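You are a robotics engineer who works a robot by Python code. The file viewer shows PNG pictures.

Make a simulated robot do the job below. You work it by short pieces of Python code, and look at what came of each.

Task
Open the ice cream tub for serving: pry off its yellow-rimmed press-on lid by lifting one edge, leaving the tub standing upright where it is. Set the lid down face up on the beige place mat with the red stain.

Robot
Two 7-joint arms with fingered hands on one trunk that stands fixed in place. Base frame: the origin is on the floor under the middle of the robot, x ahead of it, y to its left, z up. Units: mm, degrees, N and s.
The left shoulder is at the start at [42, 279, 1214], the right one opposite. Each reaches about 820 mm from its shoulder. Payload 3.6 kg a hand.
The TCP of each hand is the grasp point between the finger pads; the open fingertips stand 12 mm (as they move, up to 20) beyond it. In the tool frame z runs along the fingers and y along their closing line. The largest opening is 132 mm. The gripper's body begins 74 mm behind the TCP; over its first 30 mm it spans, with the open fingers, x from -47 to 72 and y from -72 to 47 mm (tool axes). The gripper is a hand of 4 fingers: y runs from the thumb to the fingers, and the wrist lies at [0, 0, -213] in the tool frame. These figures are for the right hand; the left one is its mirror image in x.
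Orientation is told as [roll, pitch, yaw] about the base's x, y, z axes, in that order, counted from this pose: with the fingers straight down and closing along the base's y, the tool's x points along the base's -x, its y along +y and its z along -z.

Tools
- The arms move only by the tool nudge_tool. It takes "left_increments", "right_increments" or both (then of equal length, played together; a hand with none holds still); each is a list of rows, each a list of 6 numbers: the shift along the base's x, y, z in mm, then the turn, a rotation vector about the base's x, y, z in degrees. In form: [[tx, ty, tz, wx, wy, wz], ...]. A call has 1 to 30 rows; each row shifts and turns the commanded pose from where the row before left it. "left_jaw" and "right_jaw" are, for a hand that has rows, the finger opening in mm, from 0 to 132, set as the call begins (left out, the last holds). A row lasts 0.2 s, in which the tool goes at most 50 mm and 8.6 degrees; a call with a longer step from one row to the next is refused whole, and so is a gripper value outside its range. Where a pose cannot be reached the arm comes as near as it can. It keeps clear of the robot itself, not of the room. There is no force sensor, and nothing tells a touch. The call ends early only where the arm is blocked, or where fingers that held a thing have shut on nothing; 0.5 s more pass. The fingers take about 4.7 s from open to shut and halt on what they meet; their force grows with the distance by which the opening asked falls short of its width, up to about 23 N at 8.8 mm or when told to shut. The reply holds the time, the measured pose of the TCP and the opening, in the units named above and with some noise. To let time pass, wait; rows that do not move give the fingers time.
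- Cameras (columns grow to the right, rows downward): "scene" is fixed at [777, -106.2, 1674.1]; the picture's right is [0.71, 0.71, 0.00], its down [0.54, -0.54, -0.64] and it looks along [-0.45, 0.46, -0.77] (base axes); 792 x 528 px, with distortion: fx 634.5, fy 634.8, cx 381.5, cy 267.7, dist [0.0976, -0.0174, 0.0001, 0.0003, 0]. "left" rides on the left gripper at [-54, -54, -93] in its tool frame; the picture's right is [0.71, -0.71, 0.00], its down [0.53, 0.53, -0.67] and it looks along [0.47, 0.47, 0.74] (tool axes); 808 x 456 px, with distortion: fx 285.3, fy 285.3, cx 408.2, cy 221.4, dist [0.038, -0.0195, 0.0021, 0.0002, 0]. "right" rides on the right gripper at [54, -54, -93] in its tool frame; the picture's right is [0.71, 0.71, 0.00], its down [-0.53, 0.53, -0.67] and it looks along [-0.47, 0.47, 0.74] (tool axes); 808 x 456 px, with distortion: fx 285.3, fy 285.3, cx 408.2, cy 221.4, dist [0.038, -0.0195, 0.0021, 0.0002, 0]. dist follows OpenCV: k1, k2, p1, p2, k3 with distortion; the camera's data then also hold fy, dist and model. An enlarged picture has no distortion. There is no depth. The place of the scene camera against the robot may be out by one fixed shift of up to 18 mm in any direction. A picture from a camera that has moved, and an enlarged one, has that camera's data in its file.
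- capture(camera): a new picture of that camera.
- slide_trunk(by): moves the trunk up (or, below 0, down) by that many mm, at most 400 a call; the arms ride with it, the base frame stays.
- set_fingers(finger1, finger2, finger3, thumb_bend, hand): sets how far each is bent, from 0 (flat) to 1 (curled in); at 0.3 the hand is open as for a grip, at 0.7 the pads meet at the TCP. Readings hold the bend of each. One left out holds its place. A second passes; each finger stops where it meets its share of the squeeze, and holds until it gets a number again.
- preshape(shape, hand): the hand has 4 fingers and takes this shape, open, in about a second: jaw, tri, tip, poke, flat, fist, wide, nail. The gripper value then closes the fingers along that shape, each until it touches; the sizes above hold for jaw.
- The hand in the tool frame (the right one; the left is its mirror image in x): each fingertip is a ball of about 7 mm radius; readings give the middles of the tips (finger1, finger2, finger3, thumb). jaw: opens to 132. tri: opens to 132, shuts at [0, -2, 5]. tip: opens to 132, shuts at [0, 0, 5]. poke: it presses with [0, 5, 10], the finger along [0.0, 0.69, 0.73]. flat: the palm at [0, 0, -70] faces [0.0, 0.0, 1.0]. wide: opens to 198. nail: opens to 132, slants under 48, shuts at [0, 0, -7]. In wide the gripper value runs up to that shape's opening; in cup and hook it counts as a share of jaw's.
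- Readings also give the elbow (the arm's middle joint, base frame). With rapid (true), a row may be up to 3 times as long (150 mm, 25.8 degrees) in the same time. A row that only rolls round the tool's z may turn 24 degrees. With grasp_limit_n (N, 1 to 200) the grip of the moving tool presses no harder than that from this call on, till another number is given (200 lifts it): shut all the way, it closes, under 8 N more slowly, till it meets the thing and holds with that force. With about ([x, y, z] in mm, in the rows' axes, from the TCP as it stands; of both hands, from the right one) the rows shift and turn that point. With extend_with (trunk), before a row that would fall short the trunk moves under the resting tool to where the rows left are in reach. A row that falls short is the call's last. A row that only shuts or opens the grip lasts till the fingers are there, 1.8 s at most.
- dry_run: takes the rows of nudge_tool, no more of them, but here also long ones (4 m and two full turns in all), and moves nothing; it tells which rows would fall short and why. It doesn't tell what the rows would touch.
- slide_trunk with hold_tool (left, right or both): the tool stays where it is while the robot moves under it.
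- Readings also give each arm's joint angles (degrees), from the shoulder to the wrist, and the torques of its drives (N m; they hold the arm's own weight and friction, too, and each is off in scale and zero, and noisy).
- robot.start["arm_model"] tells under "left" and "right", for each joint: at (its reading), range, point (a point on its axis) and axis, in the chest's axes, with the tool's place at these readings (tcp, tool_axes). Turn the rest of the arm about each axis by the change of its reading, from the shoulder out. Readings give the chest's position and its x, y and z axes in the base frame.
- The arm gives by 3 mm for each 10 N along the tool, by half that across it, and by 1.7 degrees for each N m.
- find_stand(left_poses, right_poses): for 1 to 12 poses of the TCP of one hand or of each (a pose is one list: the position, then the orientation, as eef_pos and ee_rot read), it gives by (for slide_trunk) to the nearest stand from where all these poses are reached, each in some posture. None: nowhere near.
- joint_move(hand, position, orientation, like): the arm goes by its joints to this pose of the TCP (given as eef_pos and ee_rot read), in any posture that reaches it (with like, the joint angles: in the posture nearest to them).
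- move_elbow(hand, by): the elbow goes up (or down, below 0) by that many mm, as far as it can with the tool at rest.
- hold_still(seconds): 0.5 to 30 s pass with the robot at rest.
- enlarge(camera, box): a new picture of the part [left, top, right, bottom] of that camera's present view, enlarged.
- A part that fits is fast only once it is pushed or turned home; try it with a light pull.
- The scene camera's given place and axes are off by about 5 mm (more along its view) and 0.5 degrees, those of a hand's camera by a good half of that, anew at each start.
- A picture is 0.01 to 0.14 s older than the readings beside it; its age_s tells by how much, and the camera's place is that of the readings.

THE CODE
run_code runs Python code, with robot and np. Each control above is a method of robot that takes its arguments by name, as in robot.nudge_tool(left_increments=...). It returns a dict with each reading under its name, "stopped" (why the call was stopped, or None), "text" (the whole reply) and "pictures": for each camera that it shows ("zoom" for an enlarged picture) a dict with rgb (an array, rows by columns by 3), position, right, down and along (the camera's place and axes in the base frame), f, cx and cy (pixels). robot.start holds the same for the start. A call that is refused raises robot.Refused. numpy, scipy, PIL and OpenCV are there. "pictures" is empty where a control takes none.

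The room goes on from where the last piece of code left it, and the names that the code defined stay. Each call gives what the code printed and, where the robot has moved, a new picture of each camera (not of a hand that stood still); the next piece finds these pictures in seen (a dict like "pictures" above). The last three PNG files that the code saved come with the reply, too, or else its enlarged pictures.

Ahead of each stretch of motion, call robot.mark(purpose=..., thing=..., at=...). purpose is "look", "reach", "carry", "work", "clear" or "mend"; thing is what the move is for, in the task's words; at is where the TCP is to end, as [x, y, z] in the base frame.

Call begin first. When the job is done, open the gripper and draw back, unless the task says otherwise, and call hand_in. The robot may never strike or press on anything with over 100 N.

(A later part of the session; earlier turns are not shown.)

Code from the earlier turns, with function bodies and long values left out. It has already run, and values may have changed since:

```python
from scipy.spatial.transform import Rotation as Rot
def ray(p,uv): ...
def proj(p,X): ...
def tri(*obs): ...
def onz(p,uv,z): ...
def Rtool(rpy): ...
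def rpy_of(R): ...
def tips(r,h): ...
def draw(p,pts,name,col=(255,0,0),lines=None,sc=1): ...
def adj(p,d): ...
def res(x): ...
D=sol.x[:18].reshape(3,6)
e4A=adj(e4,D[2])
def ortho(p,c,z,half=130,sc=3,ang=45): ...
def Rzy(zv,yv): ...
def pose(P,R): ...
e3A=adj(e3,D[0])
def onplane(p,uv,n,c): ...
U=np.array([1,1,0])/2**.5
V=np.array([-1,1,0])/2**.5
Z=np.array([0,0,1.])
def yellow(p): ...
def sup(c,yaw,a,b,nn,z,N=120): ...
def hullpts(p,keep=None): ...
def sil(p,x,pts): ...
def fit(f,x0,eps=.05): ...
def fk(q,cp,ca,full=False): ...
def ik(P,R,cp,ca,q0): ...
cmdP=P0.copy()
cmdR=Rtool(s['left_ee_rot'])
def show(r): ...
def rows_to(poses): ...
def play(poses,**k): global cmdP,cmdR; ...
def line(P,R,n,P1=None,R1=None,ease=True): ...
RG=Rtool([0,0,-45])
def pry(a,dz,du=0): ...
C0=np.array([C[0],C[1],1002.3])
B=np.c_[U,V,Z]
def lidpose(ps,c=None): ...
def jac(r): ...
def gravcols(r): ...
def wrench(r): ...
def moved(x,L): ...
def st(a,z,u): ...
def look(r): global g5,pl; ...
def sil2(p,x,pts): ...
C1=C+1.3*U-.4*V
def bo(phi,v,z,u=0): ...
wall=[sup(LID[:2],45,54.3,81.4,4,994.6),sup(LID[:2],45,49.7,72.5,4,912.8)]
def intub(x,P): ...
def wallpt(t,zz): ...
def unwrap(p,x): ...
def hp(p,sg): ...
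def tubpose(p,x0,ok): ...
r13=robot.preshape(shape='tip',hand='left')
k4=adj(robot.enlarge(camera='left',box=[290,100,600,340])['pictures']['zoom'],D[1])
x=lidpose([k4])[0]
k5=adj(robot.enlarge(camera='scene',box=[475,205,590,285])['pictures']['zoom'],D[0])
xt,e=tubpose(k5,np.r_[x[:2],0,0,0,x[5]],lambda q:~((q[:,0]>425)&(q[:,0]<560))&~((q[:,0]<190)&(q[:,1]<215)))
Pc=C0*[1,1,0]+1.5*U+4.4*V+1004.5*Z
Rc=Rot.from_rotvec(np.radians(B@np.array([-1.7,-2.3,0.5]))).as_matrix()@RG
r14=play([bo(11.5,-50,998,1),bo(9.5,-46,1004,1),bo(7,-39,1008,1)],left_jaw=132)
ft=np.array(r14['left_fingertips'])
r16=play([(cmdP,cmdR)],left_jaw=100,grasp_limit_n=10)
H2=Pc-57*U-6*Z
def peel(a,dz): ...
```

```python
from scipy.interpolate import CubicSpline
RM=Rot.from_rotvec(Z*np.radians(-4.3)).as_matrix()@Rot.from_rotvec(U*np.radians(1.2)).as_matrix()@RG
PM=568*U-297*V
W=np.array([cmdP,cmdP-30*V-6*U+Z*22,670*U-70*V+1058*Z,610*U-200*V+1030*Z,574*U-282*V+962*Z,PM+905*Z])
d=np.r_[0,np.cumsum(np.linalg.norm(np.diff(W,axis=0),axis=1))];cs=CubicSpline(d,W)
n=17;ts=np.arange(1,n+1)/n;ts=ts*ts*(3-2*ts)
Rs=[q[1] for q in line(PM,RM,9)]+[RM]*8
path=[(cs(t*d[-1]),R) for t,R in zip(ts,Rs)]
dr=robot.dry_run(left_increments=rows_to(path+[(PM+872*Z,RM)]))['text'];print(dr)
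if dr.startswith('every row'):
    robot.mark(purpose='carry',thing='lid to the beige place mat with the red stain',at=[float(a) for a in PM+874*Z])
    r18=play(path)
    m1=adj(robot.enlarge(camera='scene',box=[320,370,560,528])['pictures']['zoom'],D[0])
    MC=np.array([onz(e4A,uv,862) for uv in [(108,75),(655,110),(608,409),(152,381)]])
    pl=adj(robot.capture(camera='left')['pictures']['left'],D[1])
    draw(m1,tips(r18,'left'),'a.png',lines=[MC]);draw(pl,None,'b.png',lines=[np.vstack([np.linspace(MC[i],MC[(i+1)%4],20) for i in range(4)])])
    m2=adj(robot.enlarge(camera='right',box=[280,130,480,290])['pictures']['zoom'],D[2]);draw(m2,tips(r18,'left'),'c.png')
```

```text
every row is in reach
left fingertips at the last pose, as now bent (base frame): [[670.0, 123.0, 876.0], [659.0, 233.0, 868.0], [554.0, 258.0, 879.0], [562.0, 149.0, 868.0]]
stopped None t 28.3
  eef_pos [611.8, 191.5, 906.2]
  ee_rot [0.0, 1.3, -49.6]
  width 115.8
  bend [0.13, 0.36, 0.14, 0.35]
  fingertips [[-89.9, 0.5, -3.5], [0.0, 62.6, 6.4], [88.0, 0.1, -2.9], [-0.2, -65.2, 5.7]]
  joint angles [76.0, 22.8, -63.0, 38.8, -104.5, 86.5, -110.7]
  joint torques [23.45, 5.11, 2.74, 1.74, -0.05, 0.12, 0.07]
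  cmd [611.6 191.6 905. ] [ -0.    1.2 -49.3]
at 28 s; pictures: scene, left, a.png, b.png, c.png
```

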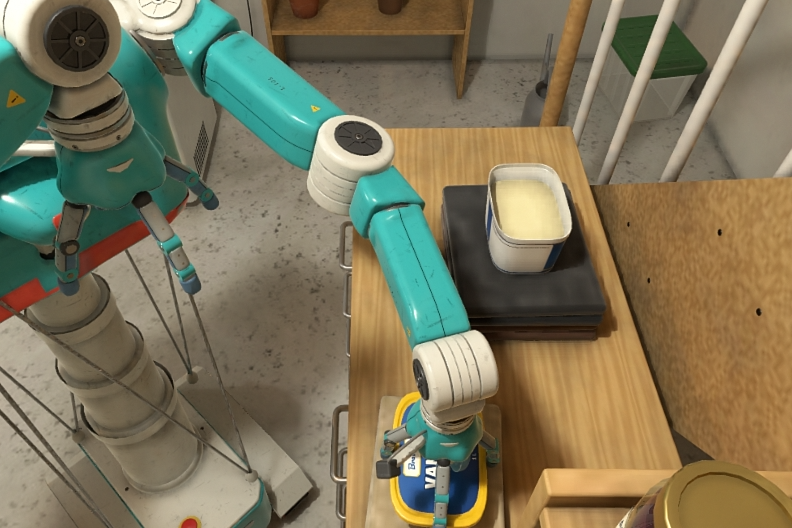

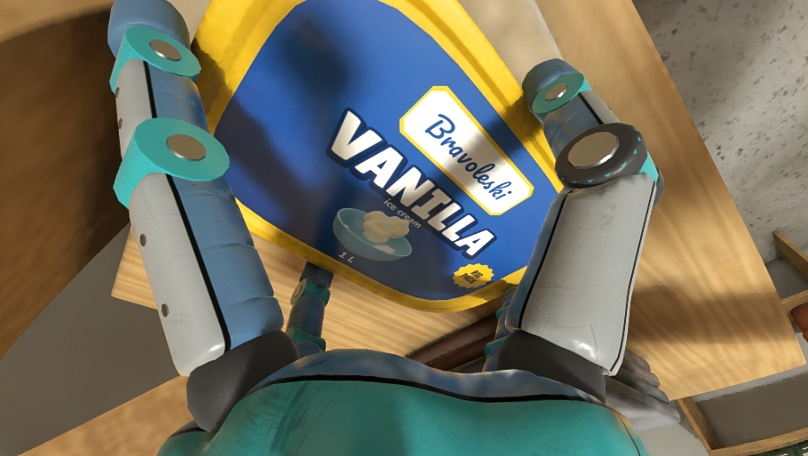

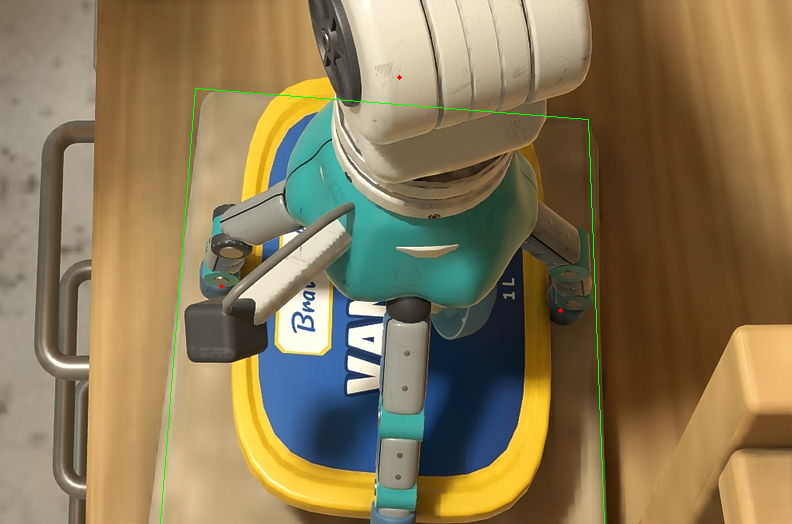

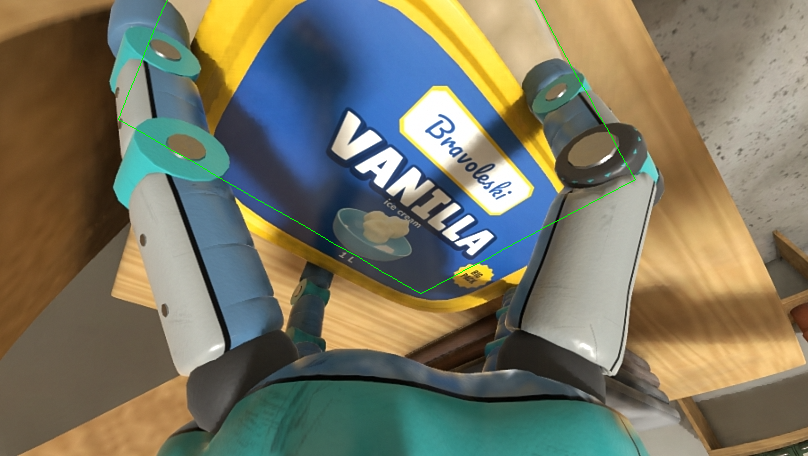

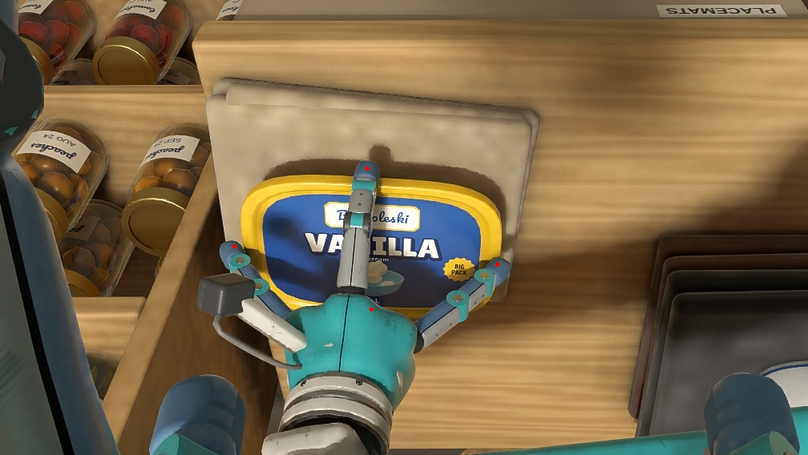

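```python
zs=[tri((e3A,a),(e4A,b))[0][2] for a,b in [((445,417),(321,299)),((484,392),(346,323)),((357,373),(354,240)),((314,337),(385,209)),((305,315),(408,204)),((307,285),(437,206))]]
zm=float(np.median(zs));print(np.array(zs),zm)
assert 857<zm<868
PD=PM-1.5*V+(zm+11.8)*Z
r19=play(line(PD,RM,5));print(wrench(r18),wrench(r19))
robot.mark(purpose='clear',thing='lid on the place mat',at=[float(a) for a in PD])
r20=play([(cmdP,cmdR)],left_jaw=132)
m2=adj(robot.enlarge(camera='right',box=[290,140,450,265])['pictures']['zoom'],D[2]);draw(m2,tips(r20,'left'),'c.png')
```

```text
[864.9 863.7 864.6 864.4 864.3 864.5] 864.4435873960552
stopped None t 29.6
  eef_pos [612.9, 190.9, 877.6]
  ee_rot [0.0, 1.3, -49.6]
  width 114.6
  bend [0.13, 0.36, 0.14, 0.35]
  fingertips [[-89.9, 0.5, -3.5], [0.0, 62.6, 6.4], [88.0, 0.1, -2.9], [-0.2, -65.2, 5.7]]
  joint angles [74.8, 19.6, -63.8, 33.0, -104.9, 83.1, -113.3]
  joint torques [23.68, 4.44, 2.51, 1.57, -0.14, 0.08, 0.05]
  cmd [612.7 190.6 876.2] [ -0.    1.2 -49.3]
('Fu 2.7 Fz 2.4 Mv 0.55', [-0.13, 0.22, -0.05, 0.1, 0.02, -0.06, 0.02]) ('Fu 2.6 Fz 2.5 Mv 0.45', [-0.04, -0.3, 0.33, -0.11, 0.0, -0.07, -0.01])
stopped None t 31.1
  eef_pos [612.9, 190.9, 878.0]
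  ee_rot [0.0, 1.3, -49.6]
  width 132.3
  bend [0.05, 0.3, 0.07, 0.3]
  fingertips [[-96.2, -0.1, -9.3], [-0.5, 72.8, 5.1], [94.5, 0.1, -7.8], [0.4, -73.1, 5.6]]
  joint angles [74.8, 19.6, -63.8, 33.1, -104.9, 83.1, -113.2]
  joint torques [23.76, 4.08, 2.28, 1.58, -0.05, 0.12, 0.04]
  cmd [612.7 190.6 876.2] [ -0.    1.2 -49.3]
at 31 s; pictures: scene, left, c.png
```

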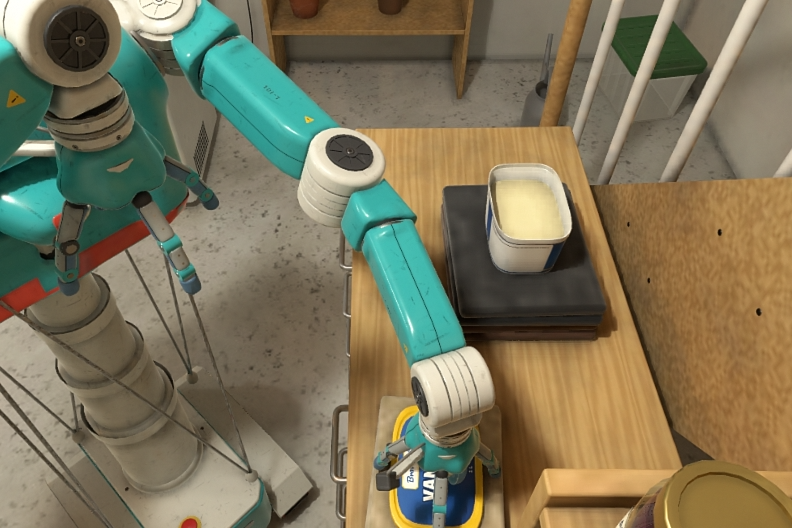

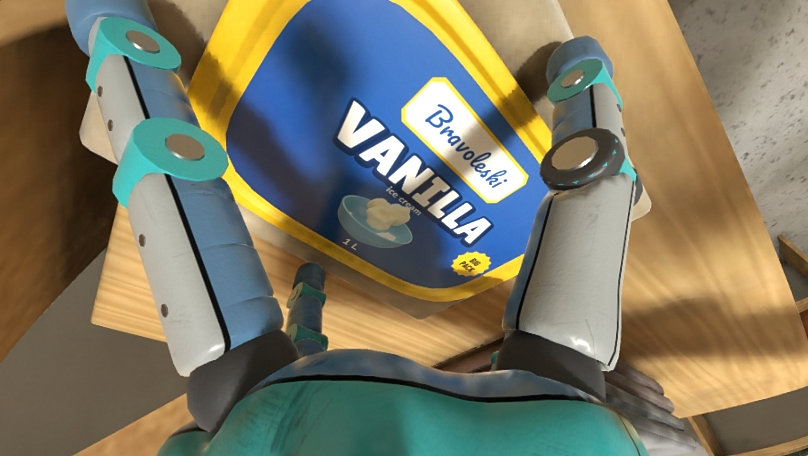

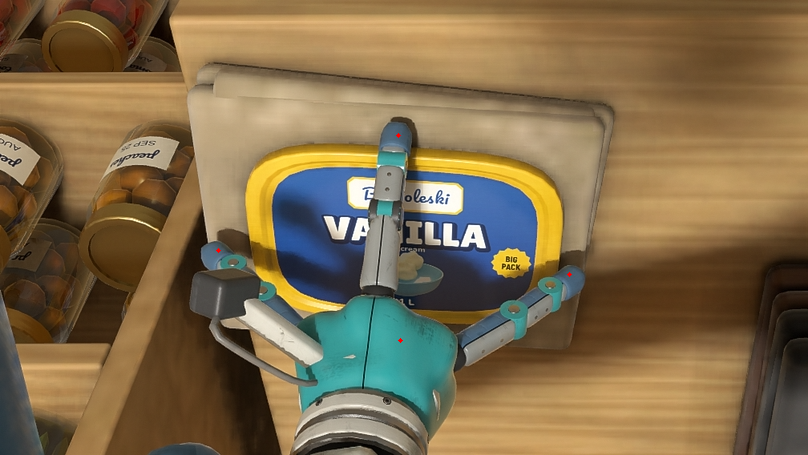

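```python
Ps=cmdP.copy()
path=[(Ps+z_*Z+v_*V+u_*U,RM) for z_,v_,u_ in [(8,0,0),(28,0,0),(60,4,-2),(95,20,-10),(122,48,-24),(140,80,-40),(148,102,-51),(150,110,-55)]]
dr=robot.dry_run(left_increments=rows_to(path))['text'];print(dr)
if dr.startswith('every row'):
    robot.mark(purpose='clear',thing='lid on the place mat',at=[float(a) for a in path[-1][0]])
    r21=play(path)
    m1=adj(robot.enlarge(camera='scene',box=[465,155,600,280])['pictures']['zoom'],D[0]);draw(m1,None,'a.png',lines=wall[1:])
    m2=adj(robot.enlarge(camera='right',box=[290,140,450,265])['pictures']['zoom'],D[2]);draw(m2,None,'b.png')
```

```text
every row is in reach
left fingertips at the last pose, as now bent (base frame): [[558.0, 156.0, 1035.0], [551.0, 277.0, 1023.0], [434.0, 301.0, 1038.0], [440.0, 182.0, 1023.0]]
stopped None t 33.2
  eef_pos [496.0, 229.4, 1028.7]
  ee_rot [0.1, 1.3, -49.4]
  width 132.3
  bend [0.11, 0.3, 0.06, 0.3]
  fingertips [[-90.4, 0.3, -3.6], [-0.5, 72.8, 5.1], [95.4, -0.1, -9.1], [0.4, -73.1, 5.6]]
  joint angles [74.2, 50.9, -57.6, 92.2, -93.4, 100.2, -84.6]
  joint torques [21.03, 4.44, 4.51, 0.54, 0.03, 0.12, 0.03]
  cmd [ 496.   229.5 1026.2] [ -0.    1.2 -49.3]
at 33 s; pictures: scene, left, a.png, b.png
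```

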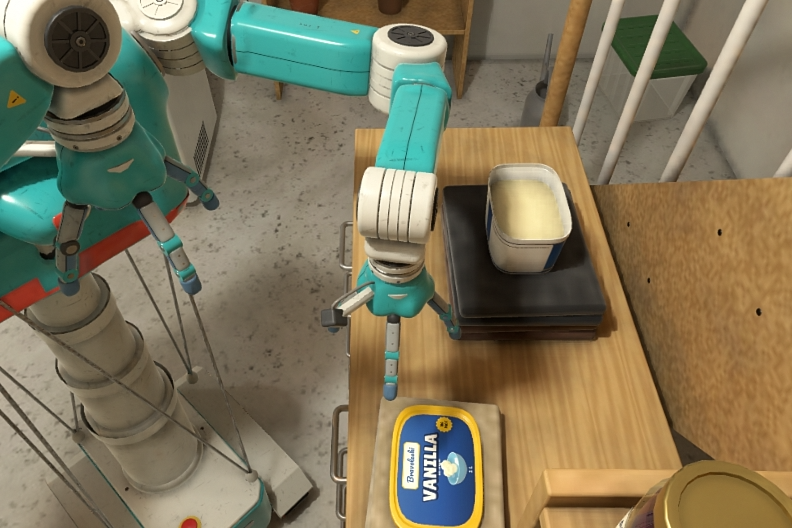

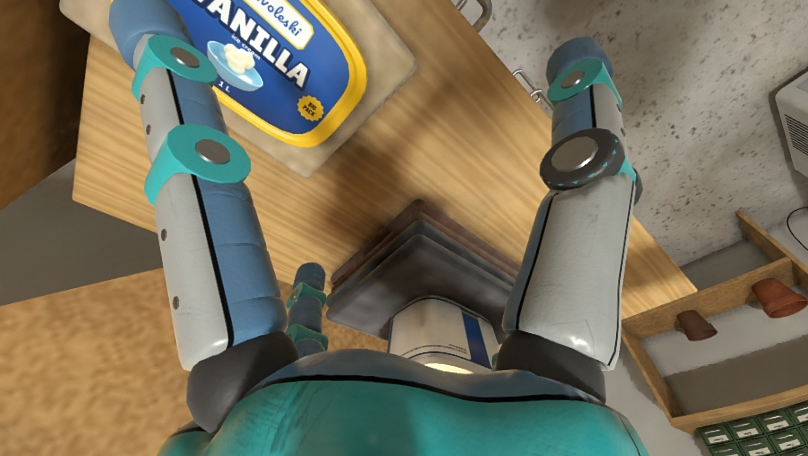

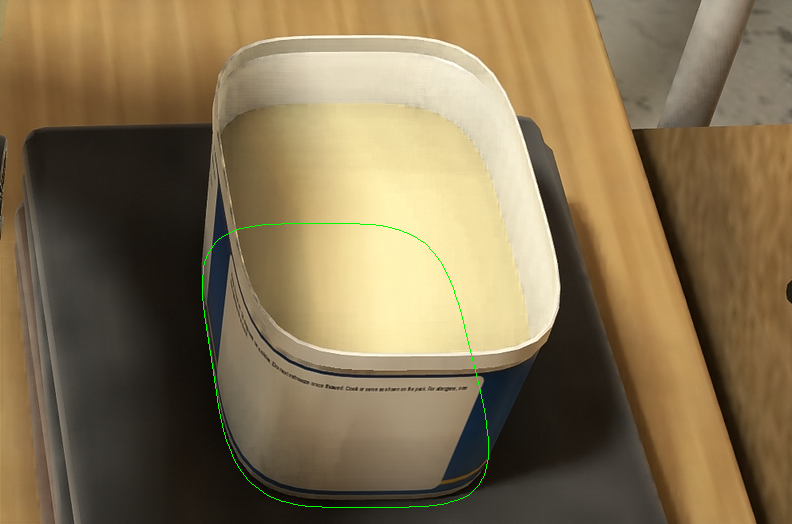

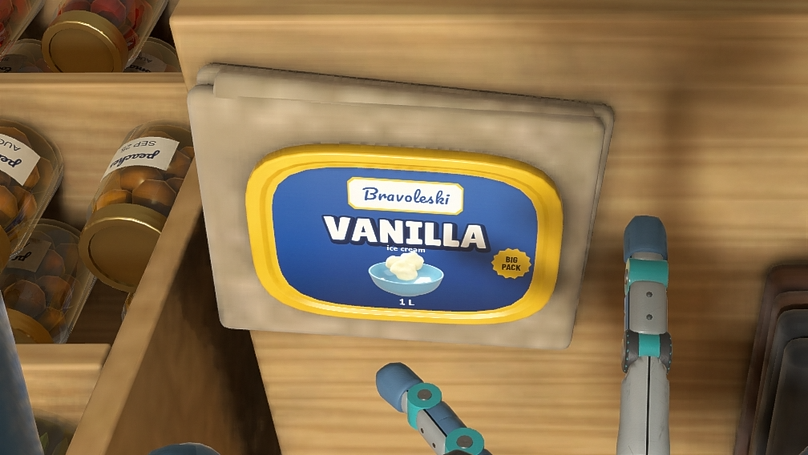

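Request:
hand_in()

```text
Handed in.
```

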